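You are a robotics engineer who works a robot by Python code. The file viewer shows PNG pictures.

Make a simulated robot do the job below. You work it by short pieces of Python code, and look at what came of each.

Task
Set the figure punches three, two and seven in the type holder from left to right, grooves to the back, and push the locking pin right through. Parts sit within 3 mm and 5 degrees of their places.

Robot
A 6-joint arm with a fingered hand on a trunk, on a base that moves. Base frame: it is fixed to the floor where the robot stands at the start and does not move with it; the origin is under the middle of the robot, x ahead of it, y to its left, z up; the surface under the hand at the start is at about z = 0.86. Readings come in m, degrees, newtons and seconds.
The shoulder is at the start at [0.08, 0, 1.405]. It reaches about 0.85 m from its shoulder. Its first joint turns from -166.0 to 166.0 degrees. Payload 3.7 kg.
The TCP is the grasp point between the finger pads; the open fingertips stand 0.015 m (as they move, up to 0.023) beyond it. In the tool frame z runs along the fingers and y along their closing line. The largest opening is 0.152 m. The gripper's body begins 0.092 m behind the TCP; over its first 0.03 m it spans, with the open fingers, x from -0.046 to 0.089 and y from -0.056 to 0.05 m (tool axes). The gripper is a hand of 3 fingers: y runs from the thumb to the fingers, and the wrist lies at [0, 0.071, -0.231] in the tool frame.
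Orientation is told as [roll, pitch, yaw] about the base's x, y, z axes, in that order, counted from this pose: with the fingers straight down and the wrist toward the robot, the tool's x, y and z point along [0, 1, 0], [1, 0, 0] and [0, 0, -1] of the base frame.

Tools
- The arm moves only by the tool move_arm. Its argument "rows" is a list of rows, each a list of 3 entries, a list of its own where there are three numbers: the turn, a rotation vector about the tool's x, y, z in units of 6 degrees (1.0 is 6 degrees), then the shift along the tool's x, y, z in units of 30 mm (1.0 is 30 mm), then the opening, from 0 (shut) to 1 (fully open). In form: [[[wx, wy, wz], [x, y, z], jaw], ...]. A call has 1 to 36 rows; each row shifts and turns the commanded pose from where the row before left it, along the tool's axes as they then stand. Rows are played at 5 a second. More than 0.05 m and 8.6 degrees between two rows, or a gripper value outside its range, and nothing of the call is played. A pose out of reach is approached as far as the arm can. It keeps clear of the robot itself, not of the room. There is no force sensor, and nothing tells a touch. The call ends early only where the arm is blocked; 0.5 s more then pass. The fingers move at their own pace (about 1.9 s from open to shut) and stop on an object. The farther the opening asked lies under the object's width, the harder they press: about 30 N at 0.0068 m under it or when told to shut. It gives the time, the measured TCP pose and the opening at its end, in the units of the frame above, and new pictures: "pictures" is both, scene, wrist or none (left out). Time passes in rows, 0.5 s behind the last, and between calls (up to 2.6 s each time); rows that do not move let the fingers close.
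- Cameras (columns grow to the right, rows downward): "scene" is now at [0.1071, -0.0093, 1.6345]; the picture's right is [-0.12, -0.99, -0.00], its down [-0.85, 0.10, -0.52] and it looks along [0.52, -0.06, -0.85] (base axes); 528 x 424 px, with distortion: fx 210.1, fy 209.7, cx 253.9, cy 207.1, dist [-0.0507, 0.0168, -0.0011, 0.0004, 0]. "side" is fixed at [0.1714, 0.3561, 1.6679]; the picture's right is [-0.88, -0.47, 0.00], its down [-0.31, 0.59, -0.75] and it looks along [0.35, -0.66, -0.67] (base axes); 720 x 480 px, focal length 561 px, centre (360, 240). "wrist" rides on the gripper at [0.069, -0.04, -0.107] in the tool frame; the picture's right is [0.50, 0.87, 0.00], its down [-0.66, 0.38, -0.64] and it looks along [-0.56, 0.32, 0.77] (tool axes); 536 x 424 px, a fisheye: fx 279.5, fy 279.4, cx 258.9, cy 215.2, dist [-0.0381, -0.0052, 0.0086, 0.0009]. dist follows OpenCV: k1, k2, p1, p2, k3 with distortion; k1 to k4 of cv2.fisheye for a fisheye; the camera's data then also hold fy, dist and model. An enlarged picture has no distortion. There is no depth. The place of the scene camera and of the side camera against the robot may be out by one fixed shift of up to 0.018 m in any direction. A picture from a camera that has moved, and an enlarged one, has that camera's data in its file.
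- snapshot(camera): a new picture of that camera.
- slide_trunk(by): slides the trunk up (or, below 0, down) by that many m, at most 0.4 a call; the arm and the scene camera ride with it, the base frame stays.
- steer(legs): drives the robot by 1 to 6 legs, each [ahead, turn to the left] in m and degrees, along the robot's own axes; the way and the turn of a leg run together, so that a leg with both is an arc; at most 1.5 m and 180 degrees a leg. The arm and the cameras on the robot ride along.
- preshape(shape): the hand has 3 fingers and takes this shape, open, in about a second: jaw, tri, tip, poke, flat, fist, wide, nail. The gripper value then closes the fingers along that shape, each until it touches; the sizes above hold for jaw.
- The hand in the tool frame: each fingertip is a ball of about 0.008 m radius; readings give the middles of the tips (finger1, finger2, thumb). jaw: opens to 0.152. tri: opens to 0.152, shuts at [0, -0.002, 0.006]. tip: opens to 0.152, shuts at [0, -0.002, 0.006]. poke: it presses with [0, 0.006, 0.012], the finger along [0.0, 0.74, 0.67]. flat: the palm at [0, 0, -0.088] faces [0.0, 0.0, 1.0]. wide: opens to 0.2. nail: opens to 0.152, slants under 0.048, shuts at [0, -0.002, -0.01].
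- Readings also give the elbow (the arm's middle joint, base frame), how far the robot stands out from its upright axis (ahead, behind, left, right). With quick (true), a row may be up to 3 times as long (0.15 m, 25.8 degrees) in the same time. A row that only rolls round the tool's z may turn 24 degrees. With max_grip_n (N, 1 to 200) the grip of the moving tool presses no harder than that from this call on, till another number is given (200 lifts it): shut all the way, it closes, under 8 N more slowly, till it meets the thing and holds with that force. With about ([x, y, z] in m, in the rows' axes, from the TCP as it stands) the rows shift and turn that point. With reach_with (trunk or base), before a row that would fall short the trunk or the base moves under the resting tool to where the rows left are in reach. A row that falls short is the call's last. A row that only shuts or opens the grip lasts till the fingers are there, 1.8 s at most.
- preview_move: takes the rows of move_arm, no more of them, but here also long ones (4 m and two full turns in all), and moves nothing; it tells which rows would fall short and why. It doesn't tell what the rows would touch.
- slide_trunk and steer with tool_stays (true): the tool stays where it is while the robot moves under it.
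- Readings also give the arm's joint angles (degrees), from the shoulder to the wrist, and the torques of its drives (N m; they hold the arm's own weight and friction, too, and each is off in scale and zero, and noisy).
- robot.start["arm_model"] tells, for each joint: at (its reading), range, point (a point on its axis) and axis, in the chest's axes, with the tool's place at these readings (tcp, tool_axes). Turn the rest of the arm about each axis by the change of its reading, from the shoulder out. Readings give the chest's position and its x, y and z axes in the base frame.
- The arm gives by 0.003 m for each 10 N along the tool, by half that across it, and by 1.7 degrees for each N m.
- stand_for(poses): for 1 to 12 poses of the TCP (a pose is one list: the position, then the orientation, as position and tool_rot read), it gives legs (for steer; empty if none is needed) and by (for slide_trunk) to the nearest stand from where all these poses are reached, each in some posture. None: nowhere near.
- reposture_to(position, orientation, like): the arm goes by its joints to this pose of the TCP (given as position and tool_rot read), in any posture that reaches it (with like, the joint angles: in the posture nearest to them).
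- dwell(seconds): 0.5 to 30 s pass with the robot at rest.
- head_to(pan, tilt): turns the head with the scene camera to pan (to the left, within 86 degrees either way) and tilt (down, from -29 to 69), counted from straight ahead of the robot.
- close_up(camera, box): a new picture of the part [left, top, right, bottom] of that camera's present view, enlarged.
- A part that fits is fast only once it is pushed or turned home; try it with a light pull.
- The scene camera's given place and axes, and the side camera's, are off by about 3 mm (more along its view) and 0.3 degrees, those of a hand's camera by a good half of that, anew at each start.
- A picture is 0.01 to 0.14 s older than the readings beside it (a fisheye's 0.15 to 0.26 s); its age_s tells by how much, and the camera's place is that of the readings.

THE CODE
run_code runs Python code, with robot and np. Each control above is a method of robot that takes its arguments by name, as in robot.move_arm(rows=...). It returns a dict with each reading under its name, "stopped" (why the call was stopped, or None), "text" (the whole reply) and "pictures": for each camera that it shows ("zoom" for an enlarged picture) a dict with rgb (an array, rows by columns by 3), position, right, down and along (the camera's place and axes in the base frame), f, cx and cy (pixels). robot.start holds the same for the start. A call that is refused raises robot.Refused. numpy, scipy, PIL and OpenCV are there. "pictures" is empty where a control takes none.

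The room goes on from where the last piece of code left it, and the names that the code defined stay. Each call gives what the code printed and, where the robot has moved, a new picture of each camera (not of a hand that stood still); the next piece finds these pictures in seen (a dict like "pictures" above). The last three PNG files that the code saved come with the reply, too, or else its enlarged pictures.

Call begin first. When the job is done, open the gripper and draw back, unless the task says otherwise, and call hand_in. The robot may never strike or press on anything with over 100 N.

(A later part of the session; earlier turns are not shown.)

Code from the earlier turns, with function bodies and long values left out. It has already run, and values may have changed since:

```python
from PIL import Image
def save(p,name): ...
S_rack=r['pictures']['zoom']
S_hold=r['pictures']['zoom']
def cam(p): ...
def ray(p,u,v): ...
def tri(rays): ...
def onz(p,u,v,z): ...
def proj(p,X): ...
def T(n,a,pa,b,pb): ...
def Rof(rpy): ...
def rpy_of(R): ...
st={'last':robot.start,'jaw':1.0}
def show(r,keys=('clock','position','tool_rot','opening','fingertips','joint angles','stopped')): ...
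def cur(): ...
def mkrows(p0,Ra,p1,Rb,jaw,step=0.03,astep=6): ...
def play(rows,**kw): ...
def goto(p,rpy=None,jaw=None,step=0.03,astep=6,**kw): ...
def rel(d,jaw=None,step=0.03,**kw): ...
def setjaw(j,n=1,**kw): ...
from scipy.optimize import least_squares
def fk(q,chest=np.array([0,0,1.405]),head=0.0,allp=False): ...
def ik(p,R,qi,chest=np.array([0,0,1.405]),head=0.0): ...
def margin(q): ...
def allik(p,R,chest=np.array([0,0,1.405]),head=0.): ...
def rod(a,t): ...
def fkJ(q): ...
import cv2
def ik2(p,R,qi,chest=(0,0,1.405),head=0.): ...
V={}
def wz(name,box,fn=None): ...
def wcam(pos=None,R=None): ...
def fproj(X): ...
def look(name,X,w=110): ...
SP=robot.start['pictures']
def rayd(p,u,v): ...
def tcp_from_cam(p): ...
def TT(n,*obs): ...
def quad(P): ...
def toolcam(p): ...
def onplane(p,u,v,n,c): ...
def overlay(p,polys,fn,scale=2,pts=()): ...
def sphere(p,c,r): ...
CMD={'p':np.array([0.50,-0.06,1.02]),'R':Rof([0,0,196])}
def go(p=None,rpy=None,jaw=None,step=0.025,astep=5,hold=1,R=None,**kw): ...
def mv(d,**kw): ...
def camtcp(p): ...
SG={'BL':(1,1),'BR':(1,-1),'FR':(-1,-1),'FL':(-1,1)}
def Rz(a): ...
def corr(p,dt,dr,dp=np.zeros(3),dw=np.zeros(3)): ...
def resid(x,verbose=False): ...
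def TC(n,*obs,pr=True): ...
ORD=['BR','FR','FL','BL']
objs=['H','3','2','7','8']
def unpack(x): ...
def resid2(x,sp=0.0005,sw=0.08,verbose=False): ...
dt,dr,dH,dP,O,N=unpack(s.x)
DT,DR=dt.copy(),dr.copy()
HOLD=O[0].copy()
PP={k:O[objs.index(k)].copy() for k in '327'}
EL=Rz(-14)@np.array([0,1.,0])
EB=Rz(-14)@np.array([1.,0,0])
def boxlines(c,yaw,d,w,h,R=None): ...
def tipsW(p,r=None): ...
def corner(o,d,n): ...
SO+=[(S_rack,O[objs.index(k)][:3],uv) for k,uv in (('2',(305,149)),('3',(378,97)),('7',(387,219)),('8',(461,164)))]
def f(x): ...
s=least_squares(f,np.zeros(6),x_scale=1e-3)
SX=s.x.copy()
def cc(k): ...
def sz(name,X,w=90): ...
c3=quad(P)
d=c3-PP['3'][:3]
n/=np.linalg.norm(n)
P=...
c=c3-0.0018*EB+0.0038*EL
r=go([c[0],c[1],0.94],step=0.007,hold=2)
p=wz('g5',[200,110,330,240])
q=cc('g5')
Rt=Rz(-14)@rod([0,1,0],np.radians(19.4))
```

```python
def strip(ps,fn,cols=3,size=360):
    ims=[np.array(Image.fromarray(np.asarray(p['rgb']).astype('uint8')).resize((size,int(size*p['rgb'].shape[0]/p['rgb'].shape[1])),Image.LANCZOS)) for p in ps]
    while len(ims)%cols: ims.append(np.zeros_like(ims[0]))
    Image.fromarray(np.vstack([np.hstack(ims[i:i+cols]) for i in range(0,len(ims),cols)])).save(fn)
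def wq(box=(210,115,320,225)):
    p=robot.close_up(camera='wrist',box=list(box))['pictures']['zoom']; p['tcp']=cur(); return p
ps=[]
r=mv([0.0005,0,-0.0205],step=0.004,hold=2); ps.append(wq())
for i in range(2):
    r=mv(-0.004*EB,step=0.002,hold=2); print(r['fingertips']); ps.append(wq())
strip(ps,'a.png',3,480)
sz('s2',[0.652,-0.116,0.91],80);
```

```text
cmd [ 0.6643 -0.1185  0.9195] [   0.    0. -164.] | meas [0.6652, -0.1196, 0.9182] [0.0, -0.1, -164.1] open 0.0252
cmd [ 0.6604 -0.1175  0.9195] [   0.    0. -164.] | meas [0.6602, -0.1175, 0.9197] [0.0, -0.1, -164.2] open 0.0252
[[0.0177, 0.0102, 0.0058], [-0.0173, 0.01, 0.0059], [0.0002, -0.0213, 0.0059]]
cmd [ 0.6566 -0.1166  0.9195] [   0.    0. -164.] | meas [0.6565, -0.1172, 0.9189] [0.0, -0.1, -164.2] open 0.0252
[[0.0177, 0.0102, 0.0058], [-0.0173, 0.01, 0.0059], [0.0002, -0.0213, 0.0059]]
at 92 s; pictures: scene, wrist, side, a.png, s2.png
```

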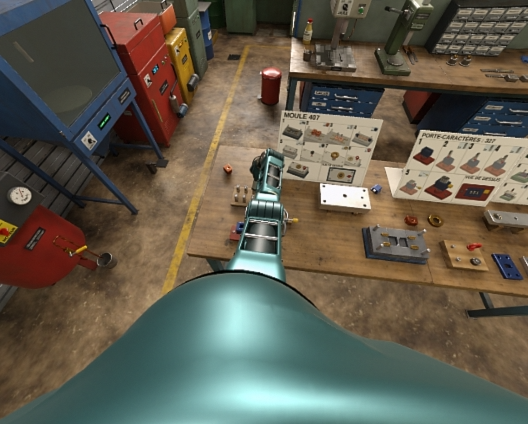

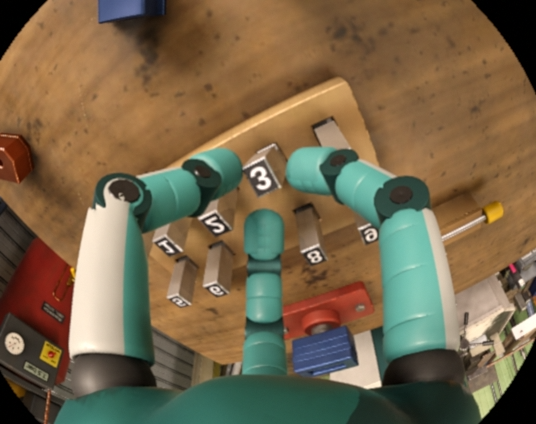

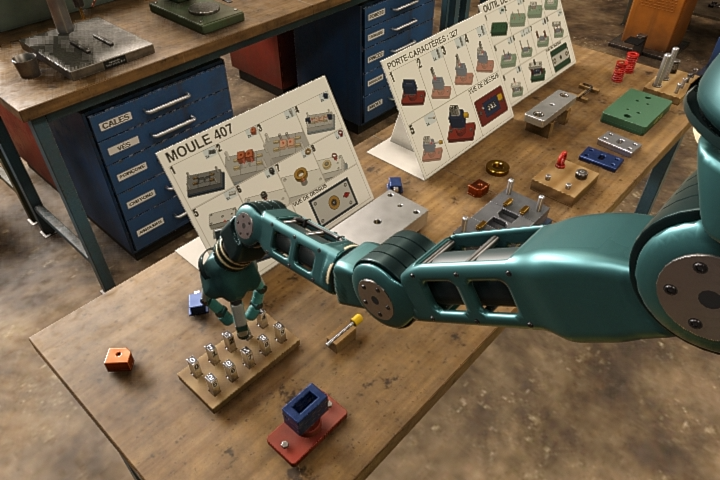

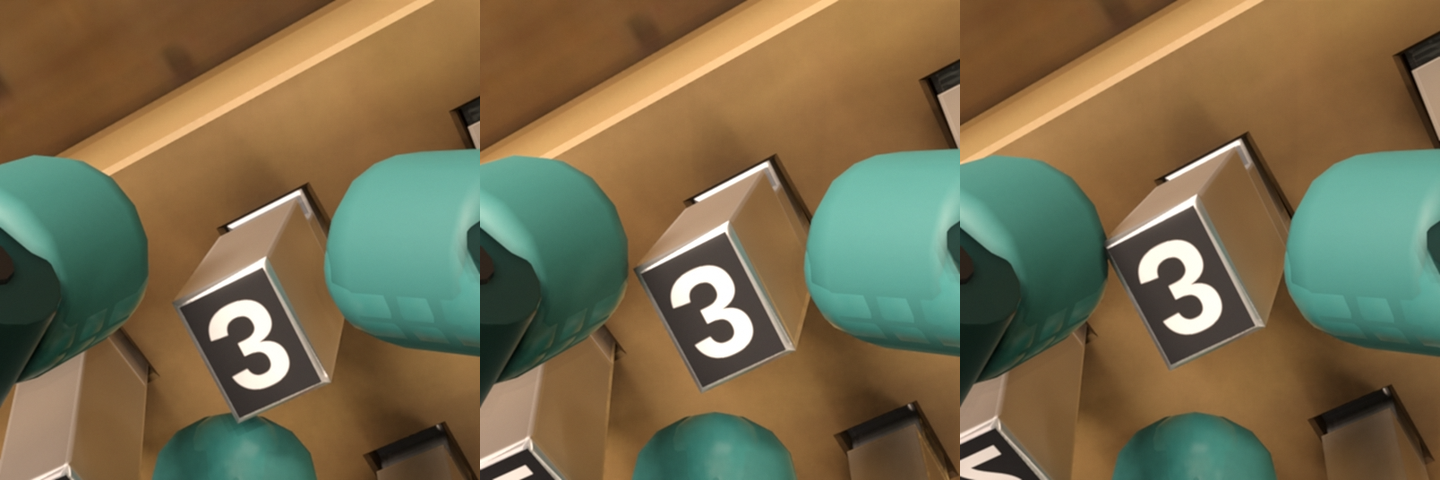

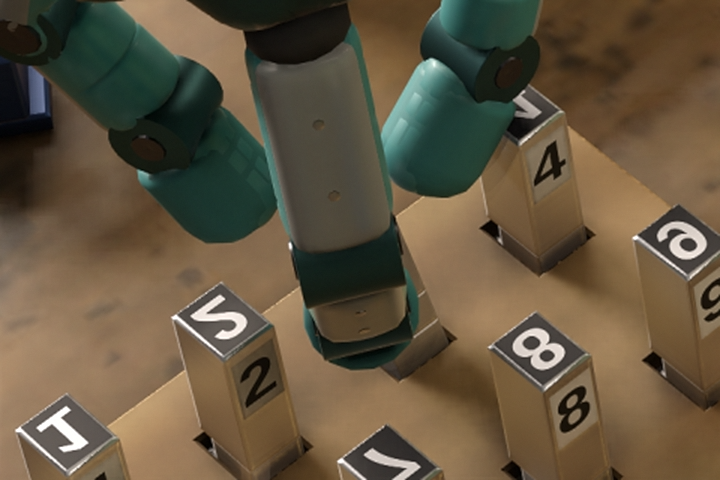

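```python
ps=[]
r=setjaw(0.135,3); print(r['opening'],r['fingertips']); ps.append(wq())
for i in range(2):
    r=mv(-0.0035*EB,step=0.0015,hold=2); print(r['fingertips']); ps.append(wq())
strip(ps,'a.png',3,480)
sz('s2',[0.652,-0.116,0.91],80);
```

```text
0.0203 [[0.0136, 0.0083, 0.0058], [-0.0078, 0.0054, 0.0019], [0.0, -0.017, 0.0051]]
cmd [ 0.6532 -0.1157  0.9195] [   0.    0. -164.] | meas [0.6531, -0.1164, 0.9186] [-0.1, -0.1, -164.1] open 0.021
[[0.014, 0.0082, 0.0058], [-0.0144, 0.0081, 0.0062], [-0.0004, -0.0182, 0.0048]]
cmd [ 0.6498 -0.1149  0.9195] [   0.    0. -164.] | meas [0.6499, -0.1143, 0.9193] [-0.1, -0.1, -164.3] open 0.0204
[[0.0153, 0.0094, 0.0053], [-0.0143, 0.0077, 0.0057], [-0.0006, -0.0179, 0.0056]]
at 96 s; pictures: scene, wrist, side, a.png, s2.png
```

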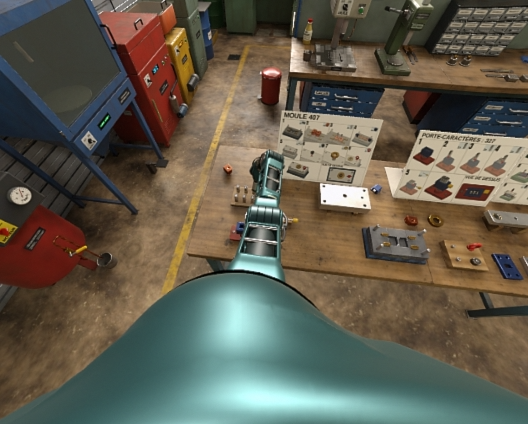

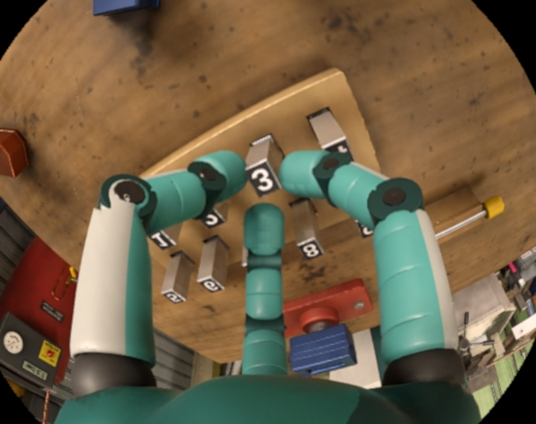

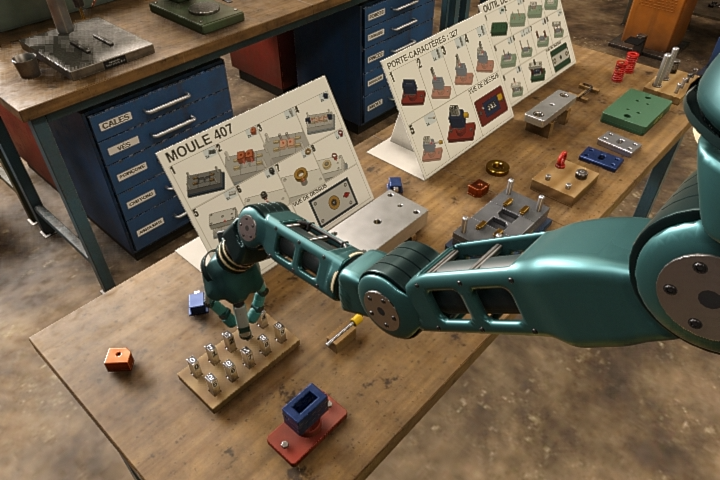

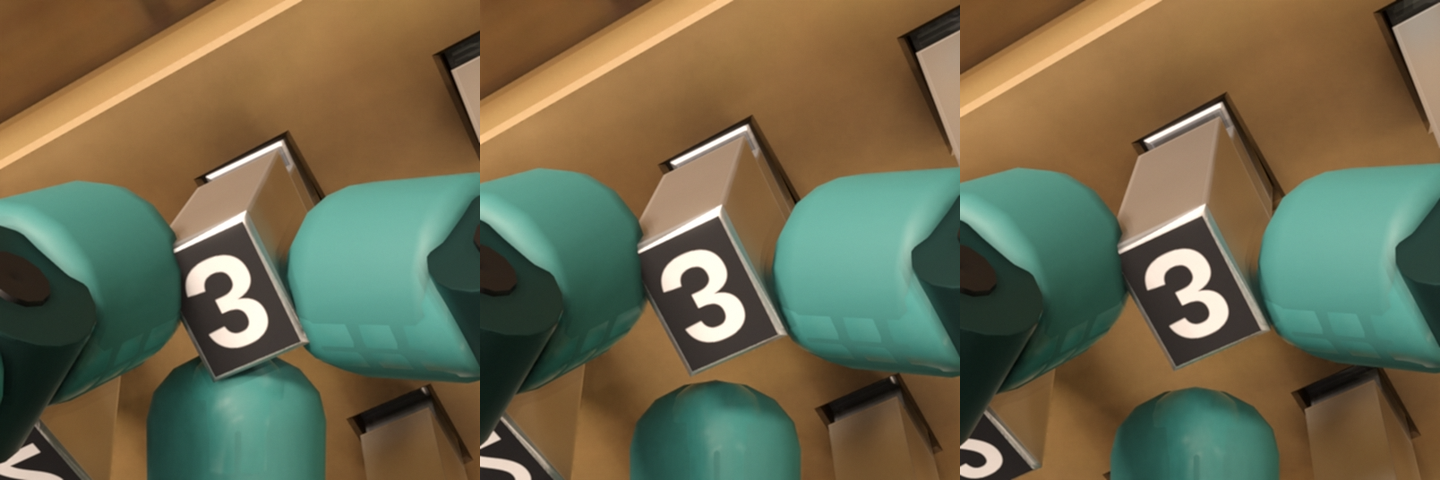

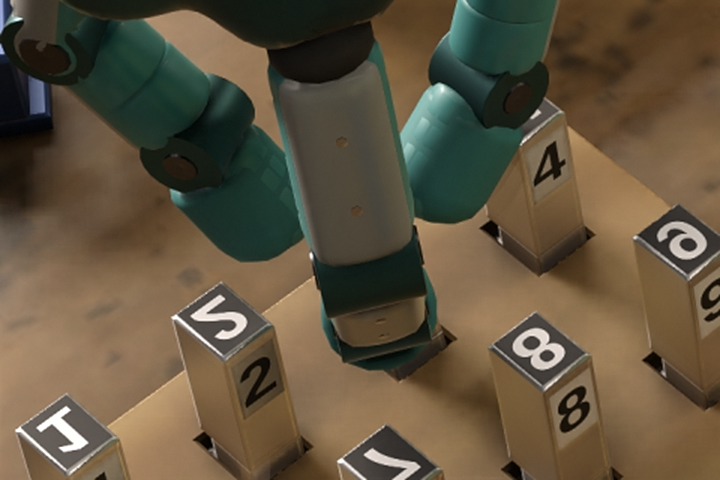

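```python
ps=[]
r=mv(-0.003*EB,step=0.0015,hold=2); print(r['fingertips']); ps.append(wq())
r=mv(-0.002*EB,step=0.001,hold=2); print(r['fingertips']); ps.append(wq())
r=mv(0.004*EB,step=0.002,hold=2); print(r['fingertips']); ps.append(wq())
strip(ps,'a.png',3,480)
sz('s2',[0.652,-0.116,0.91],80);
```

```text
cmd [ 0.6469 -0.1141  0.9195] [   0.    0. -164.] | meas [0.647, -0.1125, 0.9193] [-0.1, -0.1, -164.2] open 0.0203
[[0.015, 0.0087, 0.0062], [-0.0143, 0.0077, 0.0057], [-0.0006, -0.0179, 0.0056]]
cmd [ 0.6449 -0.1137  0.9195] [   0.    0. -164.] | meas [0.6451, -0.113, 0.9197] [-0.1, -0.1, -164.3] open 0.0203
[[0.0138, 0.0084, 0.0059], [-0.0143, 0.0077, 0.0057], [-0.0006, -0.0179, 0.0056]]
cmd [ 0.6488 -0.1146  0.9195] [   0.    0. -164.] | meas [0.6483, -0.1139, 0.9192] [-0.1, -0.1, -164.3] open 0.0186
[[0.0138, 0.0084, 0.0059], [-0.0143, 0.0077, 0.0057], [0.0006, -0.0194, 0.0075]]
at 99 s; pictures: scene, wrist, side, a.png, s2.png
```

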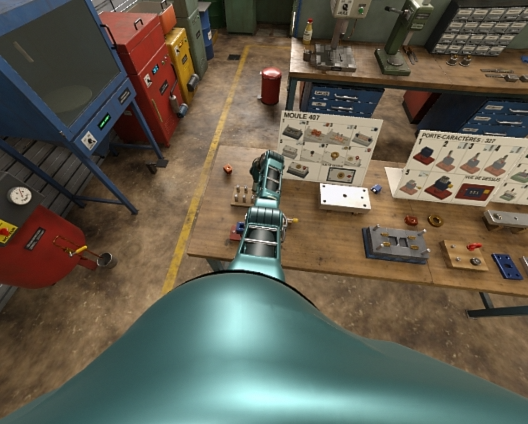

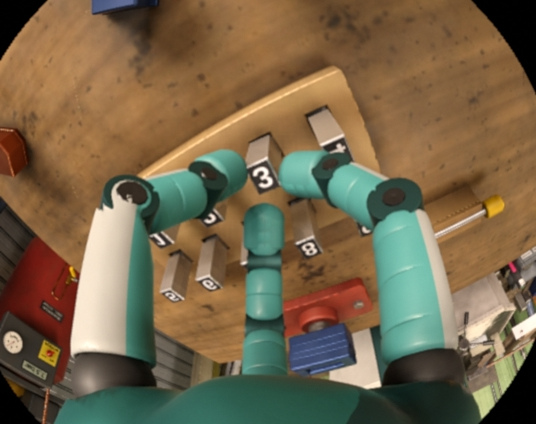

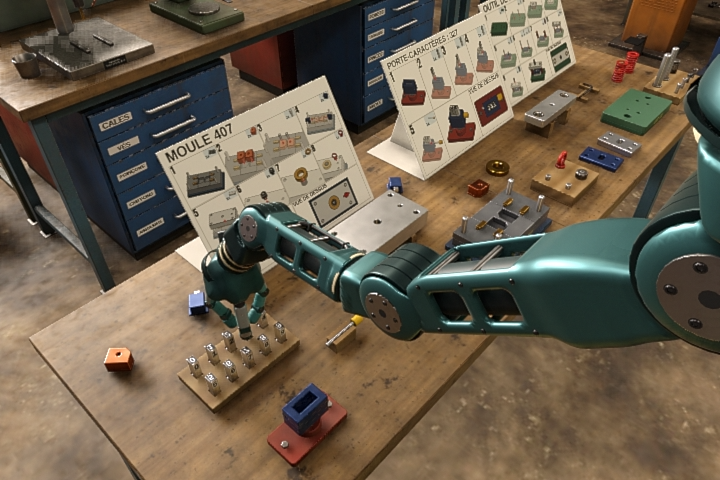

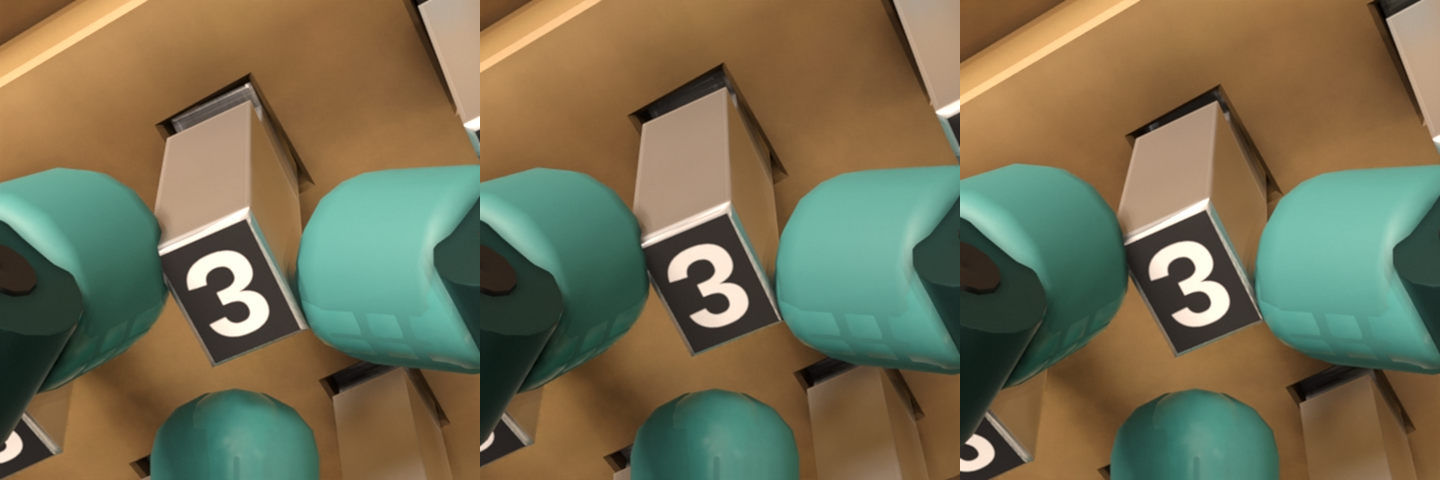

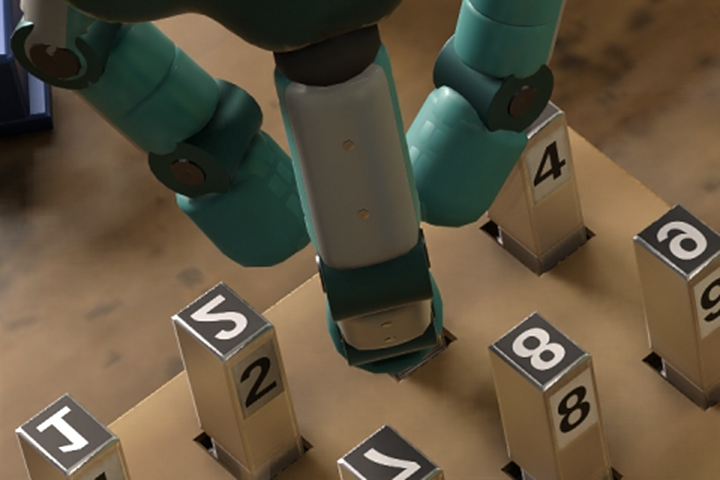

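```python
ps=[]
r=mv(-0.002*EB,step=0.002,hold=1)
r=setjaw(0.16,3); print(r['fingertips']); ps.append(wq())
r=mv([0,0,0.02],step=0.005,hold=2); p=wz('g6',[200,110,330,240]); camtcp(p); q=cc('g6')
overlay(q,[(l,'yellow') for l in boxlines(PP['3'][:3],-14,.0156,.0115,0.037)]+[(sphere(q,t,0.008),'red') for t in tipsW(p)],'g6.png')
strip(ps,'a.png',1,480)
```

```text
cmd [ 0.6469 -0.1141  0.9195] [   0.    0. -164.] | meas [0.6477, -0.1134, 0.9199] [-0.1, -0.1, -164.2] open 0.0185
[[0.0168, 0.0098, 0.0057], [-0.0167, 0.0105, 0.0061], [0.0001, -0.0209, 0.007]]
cmd [ 0.6469 -0.1141  0.9395] [   0.    0. -164.] | meas [0.6467, -0.1132, 0.9391] [-0.1, -0.1, -164.3] open 0.0235
   camtcp [ 0.6466 -0.1136  0.9394] [  -0.03   -0.14 -164.25]
at 102 s; pictures: scene, wrist, side, g6.png, a.png
```

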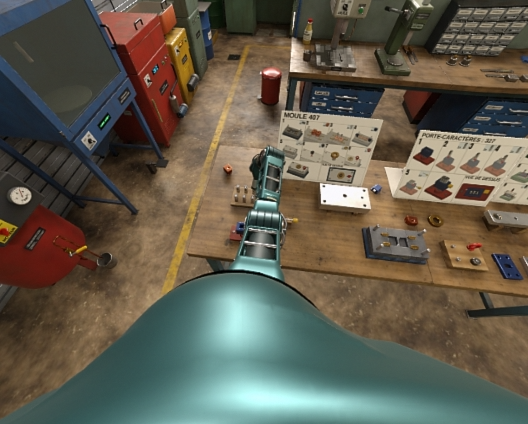

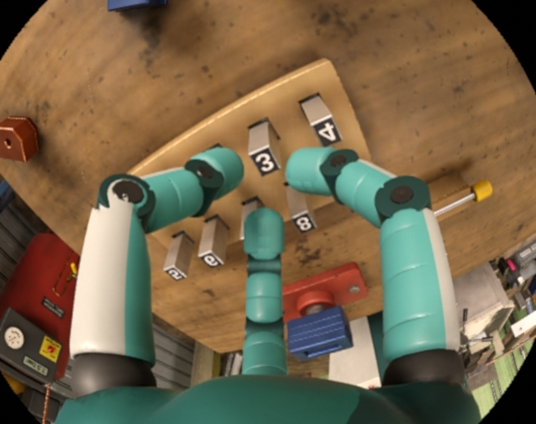

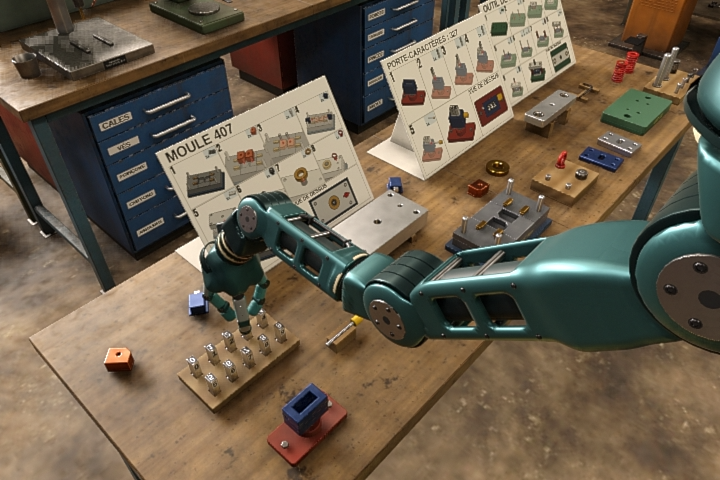

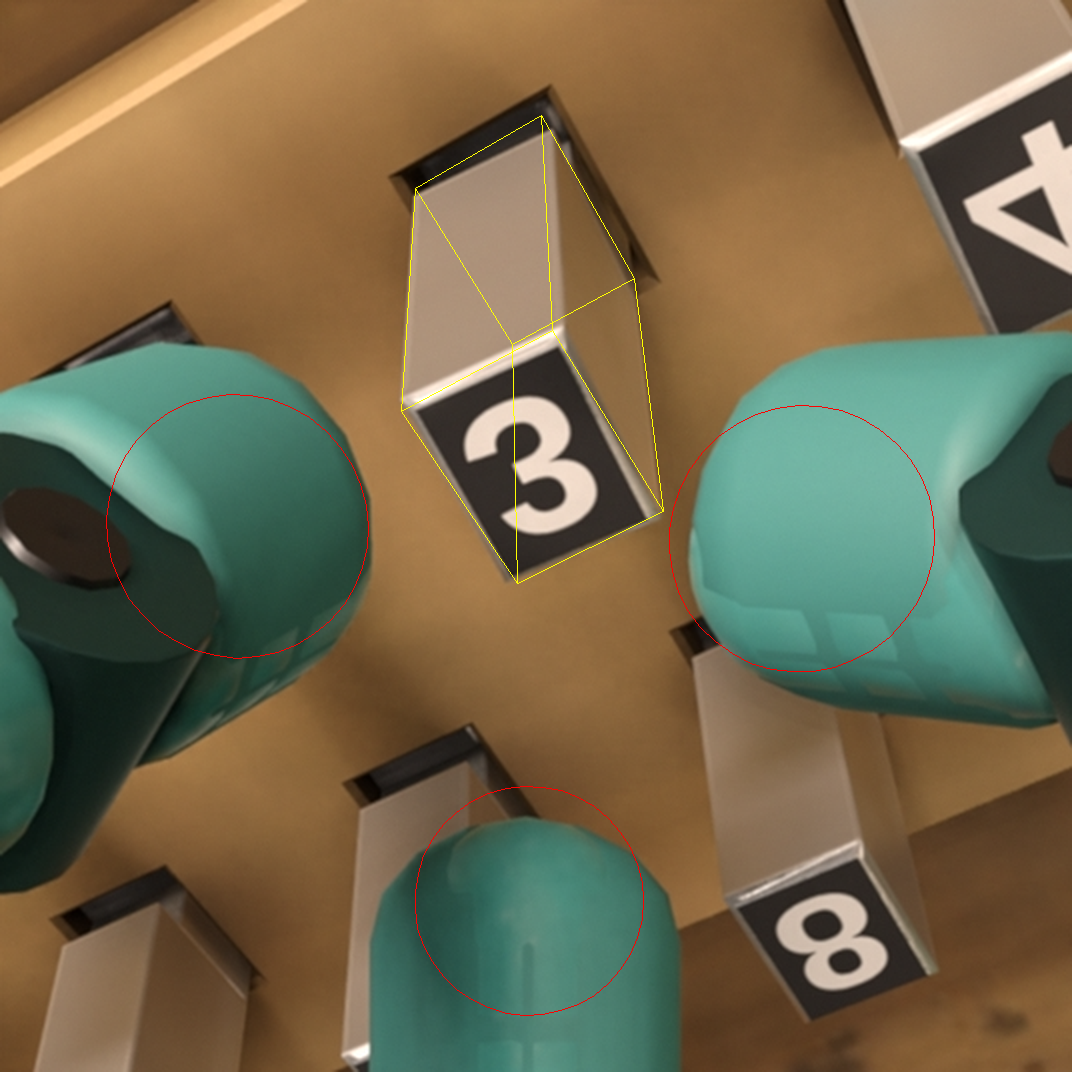

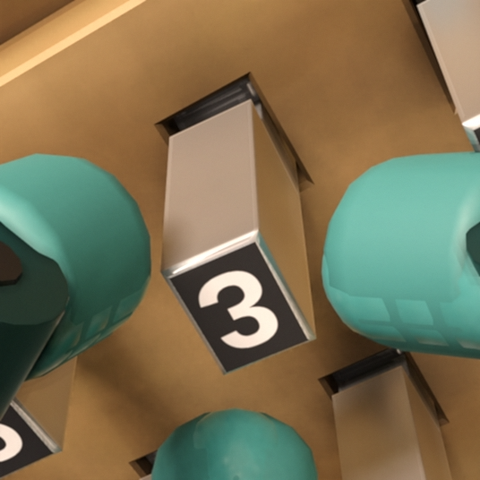

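```python
ps=[]
g=PP['3'][:3]+0.0050*EL+0.0006*EB
go([g[0],g[1],0.935],jaw=0.14,step=0.004,hold=6)
r=go([g[0],g[1],0.9145],step=0.004,hold=2); print(r['fingertips']); ps.append(wq()); camtcp(ps[-1])
r=mv(-0.0015*EL,hold=1)
r=setjaw(0.085,4); print(r['opening'],r['fingertips']); ps.append(wq())
r=robot.dwell(seconds=2); st['last']=r; print(r['opening'],r['fingertips']); ps.append(wq())
strip(ps,'a.png',3,480)
sz('s2',[0.652,-0.116,0.91],80);
```

```text
cmd [ 0.652  -0.1138  0.935 ] [   0.    0. -164.] | meas [0.6516, -0.1132, 0.9346] [-0.1, -0.1, -164.3] open 0.0202
cmd [ 0.652  -0.1138  0.9145] [   0.    0. -164.] | meas [0.6505, -0.1135, 0.9144] [-0.1, -0.1, -164.3] open 0.0202
[[0.0162, 0.0095, 0.0058], [-0.0162, 0.0096, 0.0062], [-0.0001, -0.0194, 0.007]]
   camtcp [ 0.6508 -0.1142  0.9144] [  -0.18   -0.13 -164.16]
cmd [ 0.6516 -0.1153  0.9145] [   0.    0. -164.] | meas [0.6517, -0.1147, 0.9156] [0.0, -0.1, -164.3] open 0.0202
0.017 [[0.0125, 0.0083, 0.0043], [-0.0094, 0.0063, 0.0043], [0.0001, -0.0127, 0.0044]]
0.0167 [[0.0125, 0.0083, 0.0043], [-0.0094, 0.0063, 0.0043], [0.0, -0.0126, 0.0042]]
at 110 s; pictures: scene, wrist, side, a.png, s2.png
```

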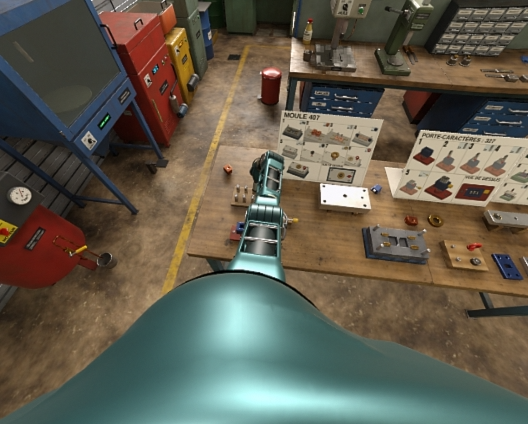

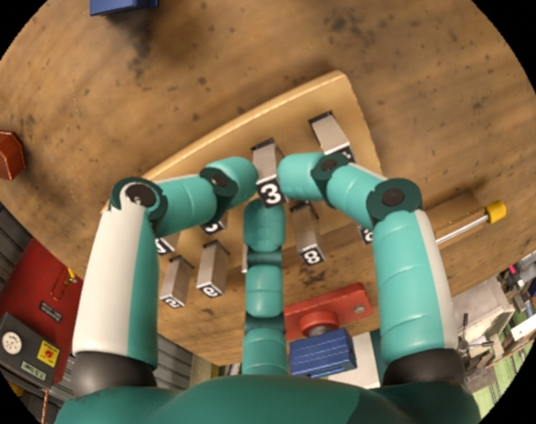

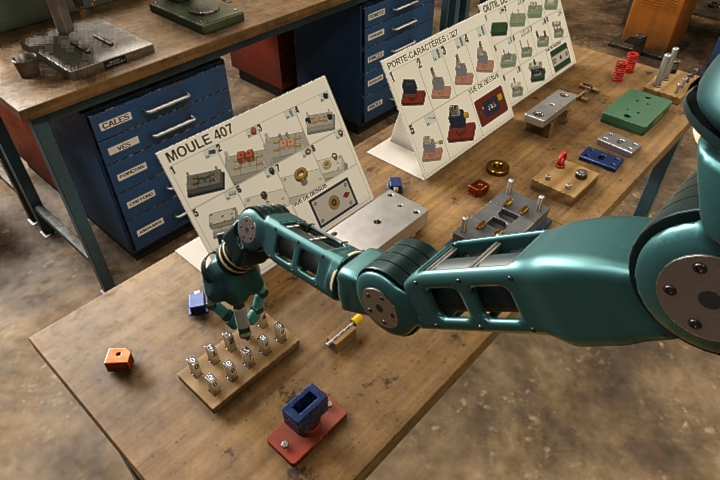

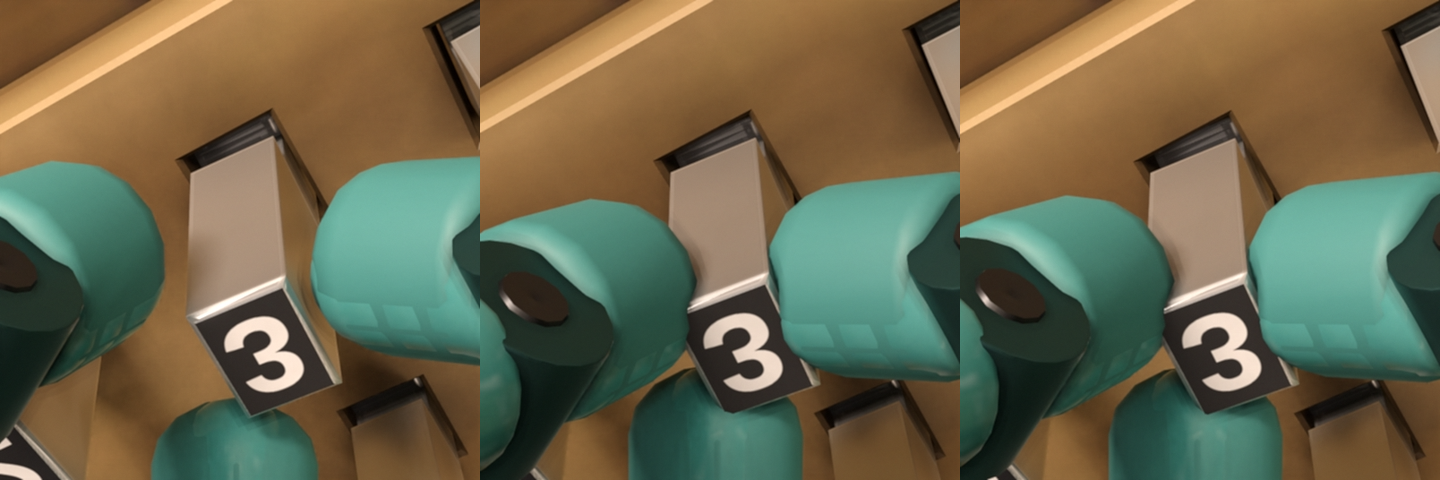

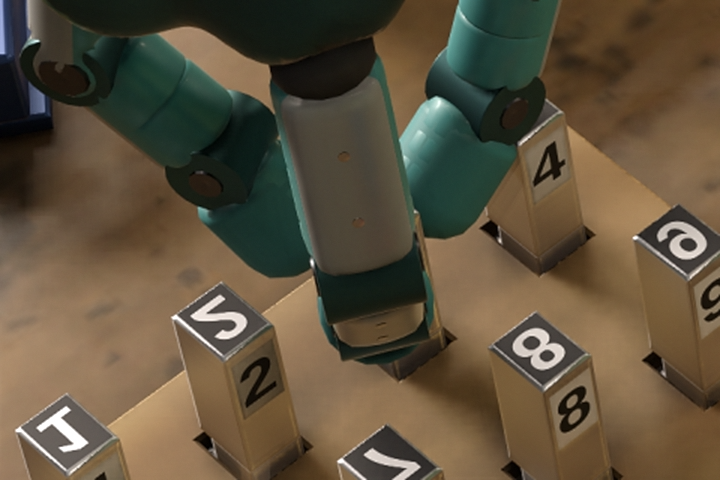

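```python
ps=[]
for i in range(3):
    r=mv([0,0,0.003],step=0.0015,hold=1); print(r['fingertips']); ps.append(wq())
strip(ps,'a.png',3,480)
sz('s2',[0.652,-0.116,0.91],80);
```

```text
cmd [ 0.6516 -0.1153  0.9175] [   0.    0. -164.] | meas [0.6519, -0.1132, 0.9147] [-0.2, -0.3, -163.9] open 0.0166
[[0.0125, 0.0083, 0.0043], [-0.0094, 0.0063, 0.0043], [0.0001, -0.013, 0.0052]]
cmd [ 0.6516 -0.1153  0.9205] [   0.    0. -164.] | meas [0.6519, -0.1155, 0.9179] [-0.1, -0.2, -163.9] open 0.0166
[[0.0125, 0.0083, 0.0043], [-0.0094, 0.0063, 0.0043], [0.0001, -0.013, 0.0052]]
cmd [ 0.6516 -0.1153  0.9235] [   0.    0. -164.] | meas [0.6529, -0.1134, 0.9204] [-0.1, -0.2, -164.0] open 0.0164
[[0.0125, 0.0083, 0.0043], [-0.0109, 0.0056, 0.0037], [0.0001, -0.013, 0.0052]]
at 113 s; pictures: scene, wrist, side, a.png, s2.png
```

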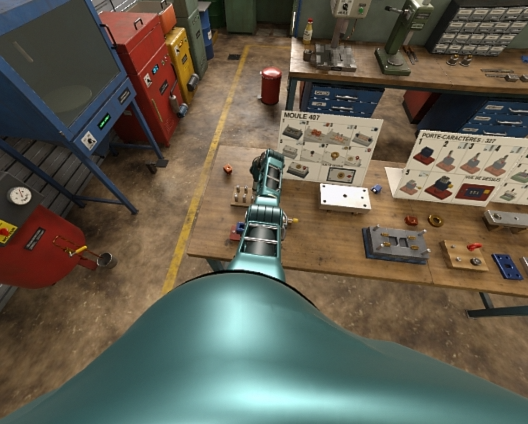

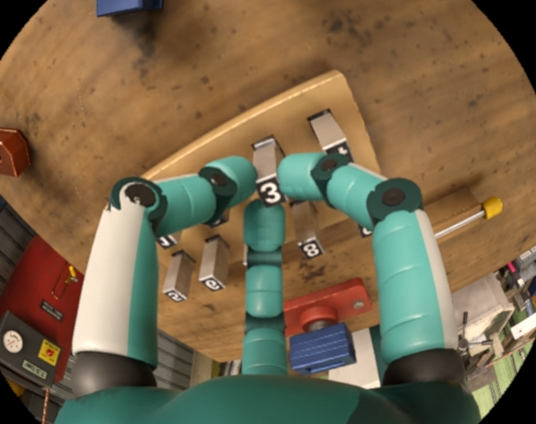

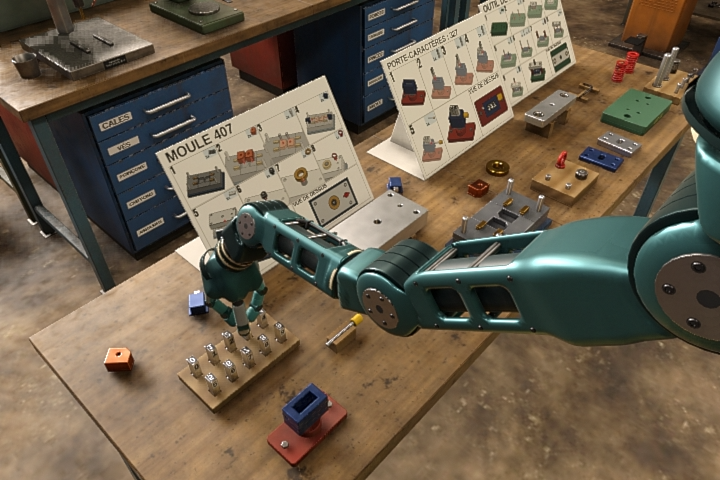

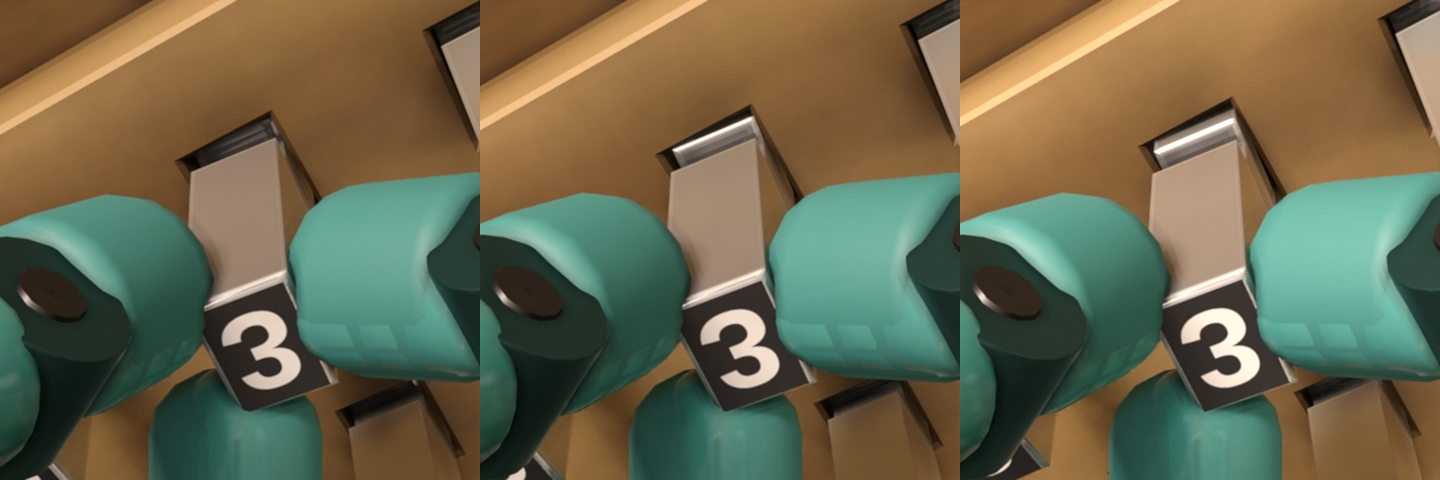

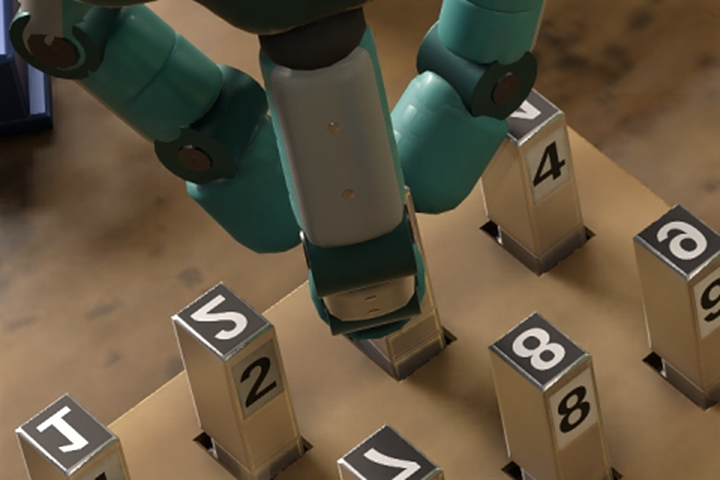

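```python
def slip(a,b,box=(225,290,300,395)):
    A=cv2.cvtColor(np.asarray(a['rgb']).astype('uint8'),cv2.COLOR_RGB2GRAY);B=cv2.cvtColor(np.asarray(b['rgb']).astype('uint8'),cv2.COLOR_RGB2GRAY)
    t=A[box[1]:box[3],box[0]:box[2]];m=cv2.matchTemplate(B,t,cv2.TM_CCOEFF_NORMED);_,v,_,l=cv2.minMaxLoc(m);return l[0]-box[0],l[1]-box[1],round(v,2)
ref=ps[-1]; ps=[]
for i in range(3):
    r=mv([0,0,0.003],step=0.0015,hold=1); ps.append(wq()); sl=slip(ref,ps[-1],(255,335,335,445)); print(r['fingertips'],sl)
    if np.hypot(*sl[:2])>8: break
strip(ps,'a.png',3,480)
sz('s2',[0.652,-0.116,0.91],80);
```

```text
cmd [ 0.6516 -0.1153  0.9265] [   0.    0. -164.] | meas [0.6512, -0.115, 0.9249] [-0.2, -0.2, -164.0] open 0.0164
[[0.0125, 0.0083, 0.0043], [-0.0109, 0.0056, 0.0037], [0.0001, -0.013, 0.0052]] (-1, 0, 1.0)
cmd [ 0.6516 -0.1153  0.9295] [   0.    0. -164.] | meas [0.6519, -0.1146, 0.9296] [0.0, -0.1, -164.2] open 0.0169
[[0.0109, 0.0065, 0.0031], [-0.0094, 0.0048, 0.0032], [-0.0002, -0.0144, 0.0049]] (-36, 4, 0.68)
at 115 s; pictures: scene, wrist, side, a.png, s2.png
```

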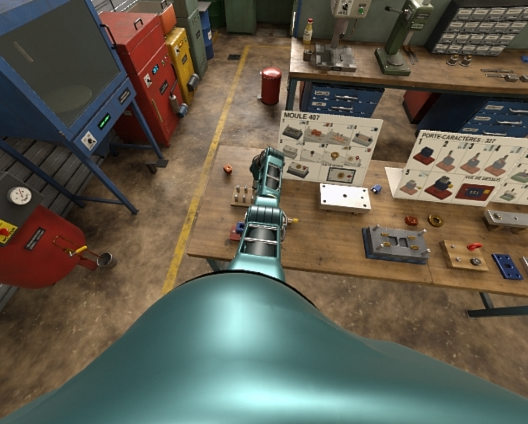

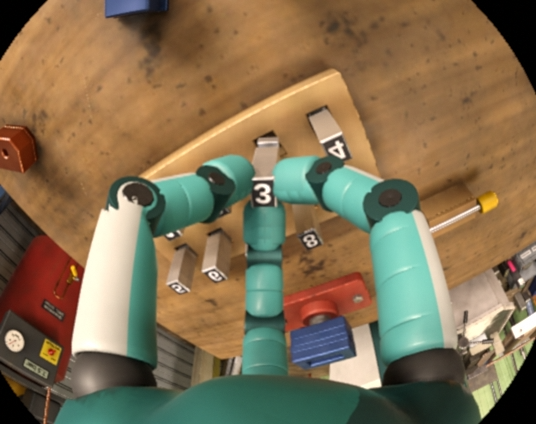

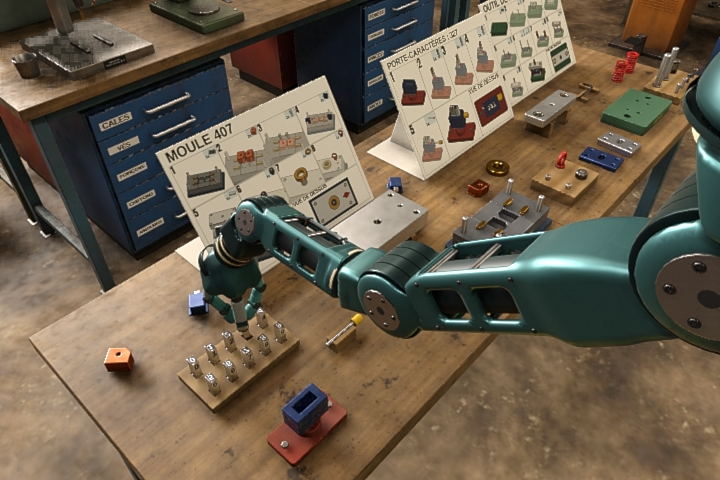

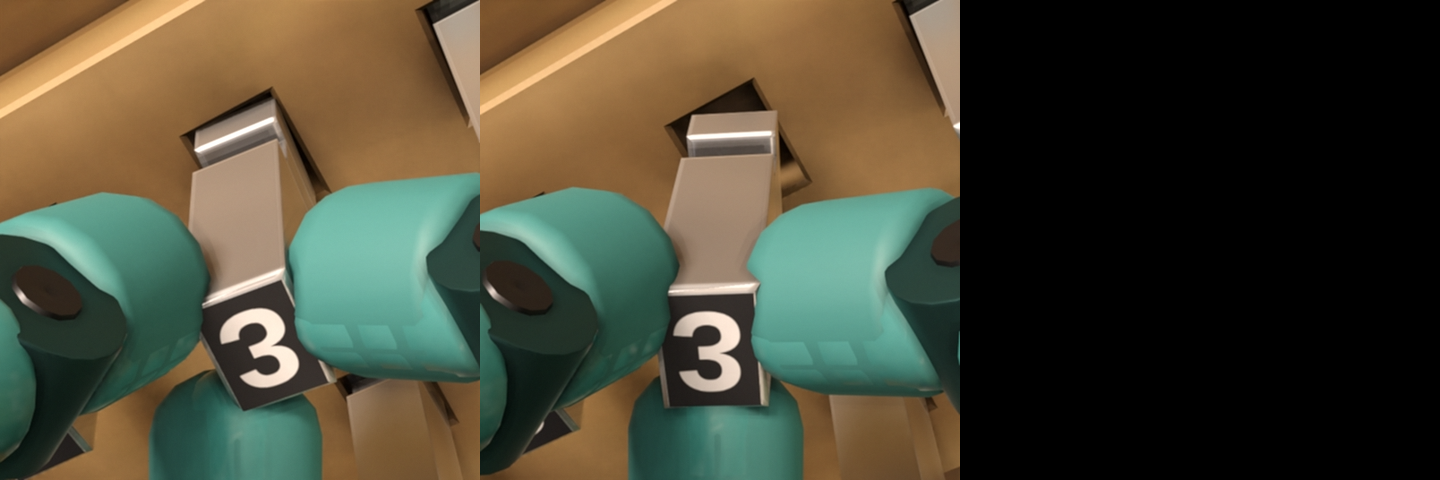

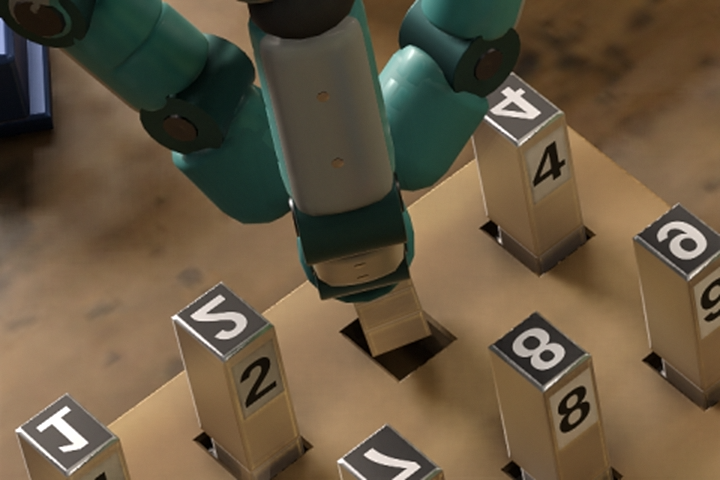

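```python
V['k1']=ps[-1]
def up(p,fn,scale=2):
    im=Image.fromarray(np.asarray(p['rgb']).astype('uint8')); im.resize((im.width*scale,im.height*scale),Image.LANCZOS).save(fn)
PD,PW,PL=0.0158,0.0117,0.050
def ppt(x,n):
    R=Rz(x[3])@rod([0,1,0],np.radians(x[4]))@rod([1,0,0],np.radians(x[5]))
    return x[:3]+R@np.array([SG[n[1:]][0]*PD/2,SG[n[1:]][1]*PW/2,0 if n[0]=='t' else -(x[6] if len(x)>6 else PL)])
def fitpunch(obs,x0,zprior=None):
    def f(x):
        o=[(proj(cc(k),ppt(x,n))-np.array(uv))/1.5 for k,n,uv in obs]+[[(x[6]-PL)/0.001]]
        if zprior is not None: o.append([(x[2]-zprior)/0.0007])
        return np.concatenate(o)
    s=least_squares(f,np.r_[x0,PL],x_scale=[1e-3]*3+[1]*3+[1e-3]); x=s.x
    b=(ppt(x,'bBL')+ppt(x,'bFR'))/2
    print('top',x[:3],'yaw %.1f tiltback %.1f tiltright %.1f L %.4f'%tuple(x[3:]),'foot',b,'res',np.round(s.fun*1.5,1)); return x,b
k=536/480
obs=[('k1',n,(u*k,v*k)) for n,(u,v) in dict(tBL=(188,289),tBR=(279,286),tFR=(290,405),tFL=(184,407),bBL=(210,115),bBR=(298,111)).items()]
obs+=[('s2','bFL',(373,357)),('s2','bFR',(431,333))]
x,b=fitpunch(obs,[0.652,-0.118,0.932,-44,0,0]); camtcp(V['k1'])
def plines(x): return [([ppt(x,a+n) for n in ORD+ORD[:1]],'yellow') for a in 'tb']+[([ppt(x,'t'+n),ppt(x,'b'+n)],'yellow') for n in ORD]
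overlay(cc('k1'),plines(x)+[(sphere(cc('k1'),t,0.008),'red') for t in tipsW(V['k1'])],'a.png')
```

```text
top [ 0.6533 -0.1167  0.932 ] yaw -40.9 tiltback 1.9 tiltright -4.4 L 0.0468 foot [ 0.6498 -0.1184  0.8854] res [-11.7  -1.    8.5   1.2  -1.1   1.2   4.5  -1.2   2.3  -1.3  -2.    0.9
   0.4  -1.4  -0.7   3.   -4.8]
   camtcp [ 0.6508 -0.1141  0.9289] [  -0.03   -0.13 -164.13]
at 115 s; pictures: a.png
```

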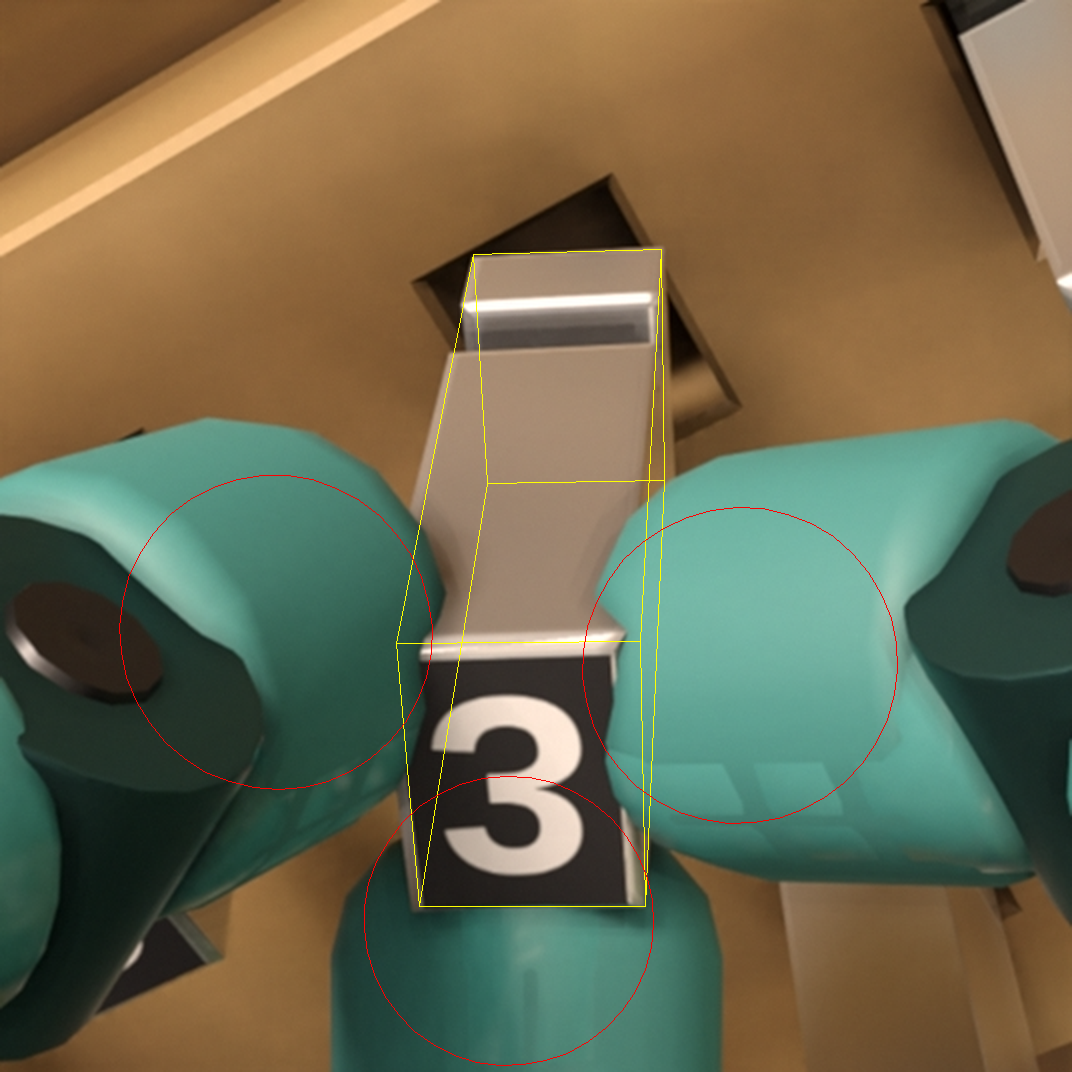

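```python
obs=[('k1',n,(u/2,v/2)) for n,(u,v) in dict(tFR=(648,905),tFL=(412,909),bBL=(471,256),bBR=(663,248)).items()]+[('s2','bFL',(373,357)),('s2','bFR',(431,333))]
PL=0.047
x,b=fitpunch(obs,[0.652,-0.118,0.932,-44,0,0],zprior=0.932)
def Rp(x): return Rz(x[3])@rod([0,1,0],np.radians(x[4]))@rod([1,0,0],np.radians(x[5]))
def place(x,foot,yaw=-14.,tilt=1.0,**kw):
    # move the hand so that the held punch (pose x) gets its foot to `foot`, upright
    b=(ppt(x,'bBL')+ppt(x,'bFR'))/2
    x2=x.copy();x2[3]=yaw;x2[4:6]*=(1-tilt)
    dR=Rp(x2)@Rp(x).T
    return go(np.array(foot)+dR@(CMD['p']-b),R=dR@CMD['R'],**kw)
ps=[]
r=place(x,[0.6502,-0.1185,b[2]],tilt=0,astep=7,hold=1); print(r['fingertips']); ps.append(wq())
r=robot.dwell(seconds=1); st['last']=r; print(r['opening'],r['fingertips']); ps.append(wq())
print(slip(V['k1'],ps[0],(215,335,300,445)),slip(V['k1'],ps[1],(215,335,300,445)))
strip([V['k1']]+ps,'a.png',3,480)
sz('s2',[0.652,-0.116,0.91],80);
```

```text
top [ 0.6538 -0.1168  0.9325] yaw -39.9 tiltback 2.5 tiltright -4.7 L 0.0472 foot [ 0.6498 -0.1184  0.8855] res [-2.3  0.3  2.4 -0.6  0.7 -0.1 -1.5  0.2  1.3 -2.  -0.1  1.5  0.3  1.2]
cmd [ 0.6505 -0.1149  0.9295] [   0.     0.  -138.1] | meas [0.6497, -0.1143, 0.9287] [-0.2, 0.0, -138.3] open 0.0165
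[[0.0109, 0.0065, 0.0031], [-0.0097, 0.0047, 0.0039], [-0.0002, -0.0144, 0.0049]]
0.0165 [[0.0109, 0.0065, 0.0031], [-0.0097, 0.0047, 0.0039], [-0.0002, -0.0144, 0.0049]]
(1, -1, 0.98) (2, 0, 0.97)
at 118 s; pictures: scene, wrist, side, a.png, s2.png
```

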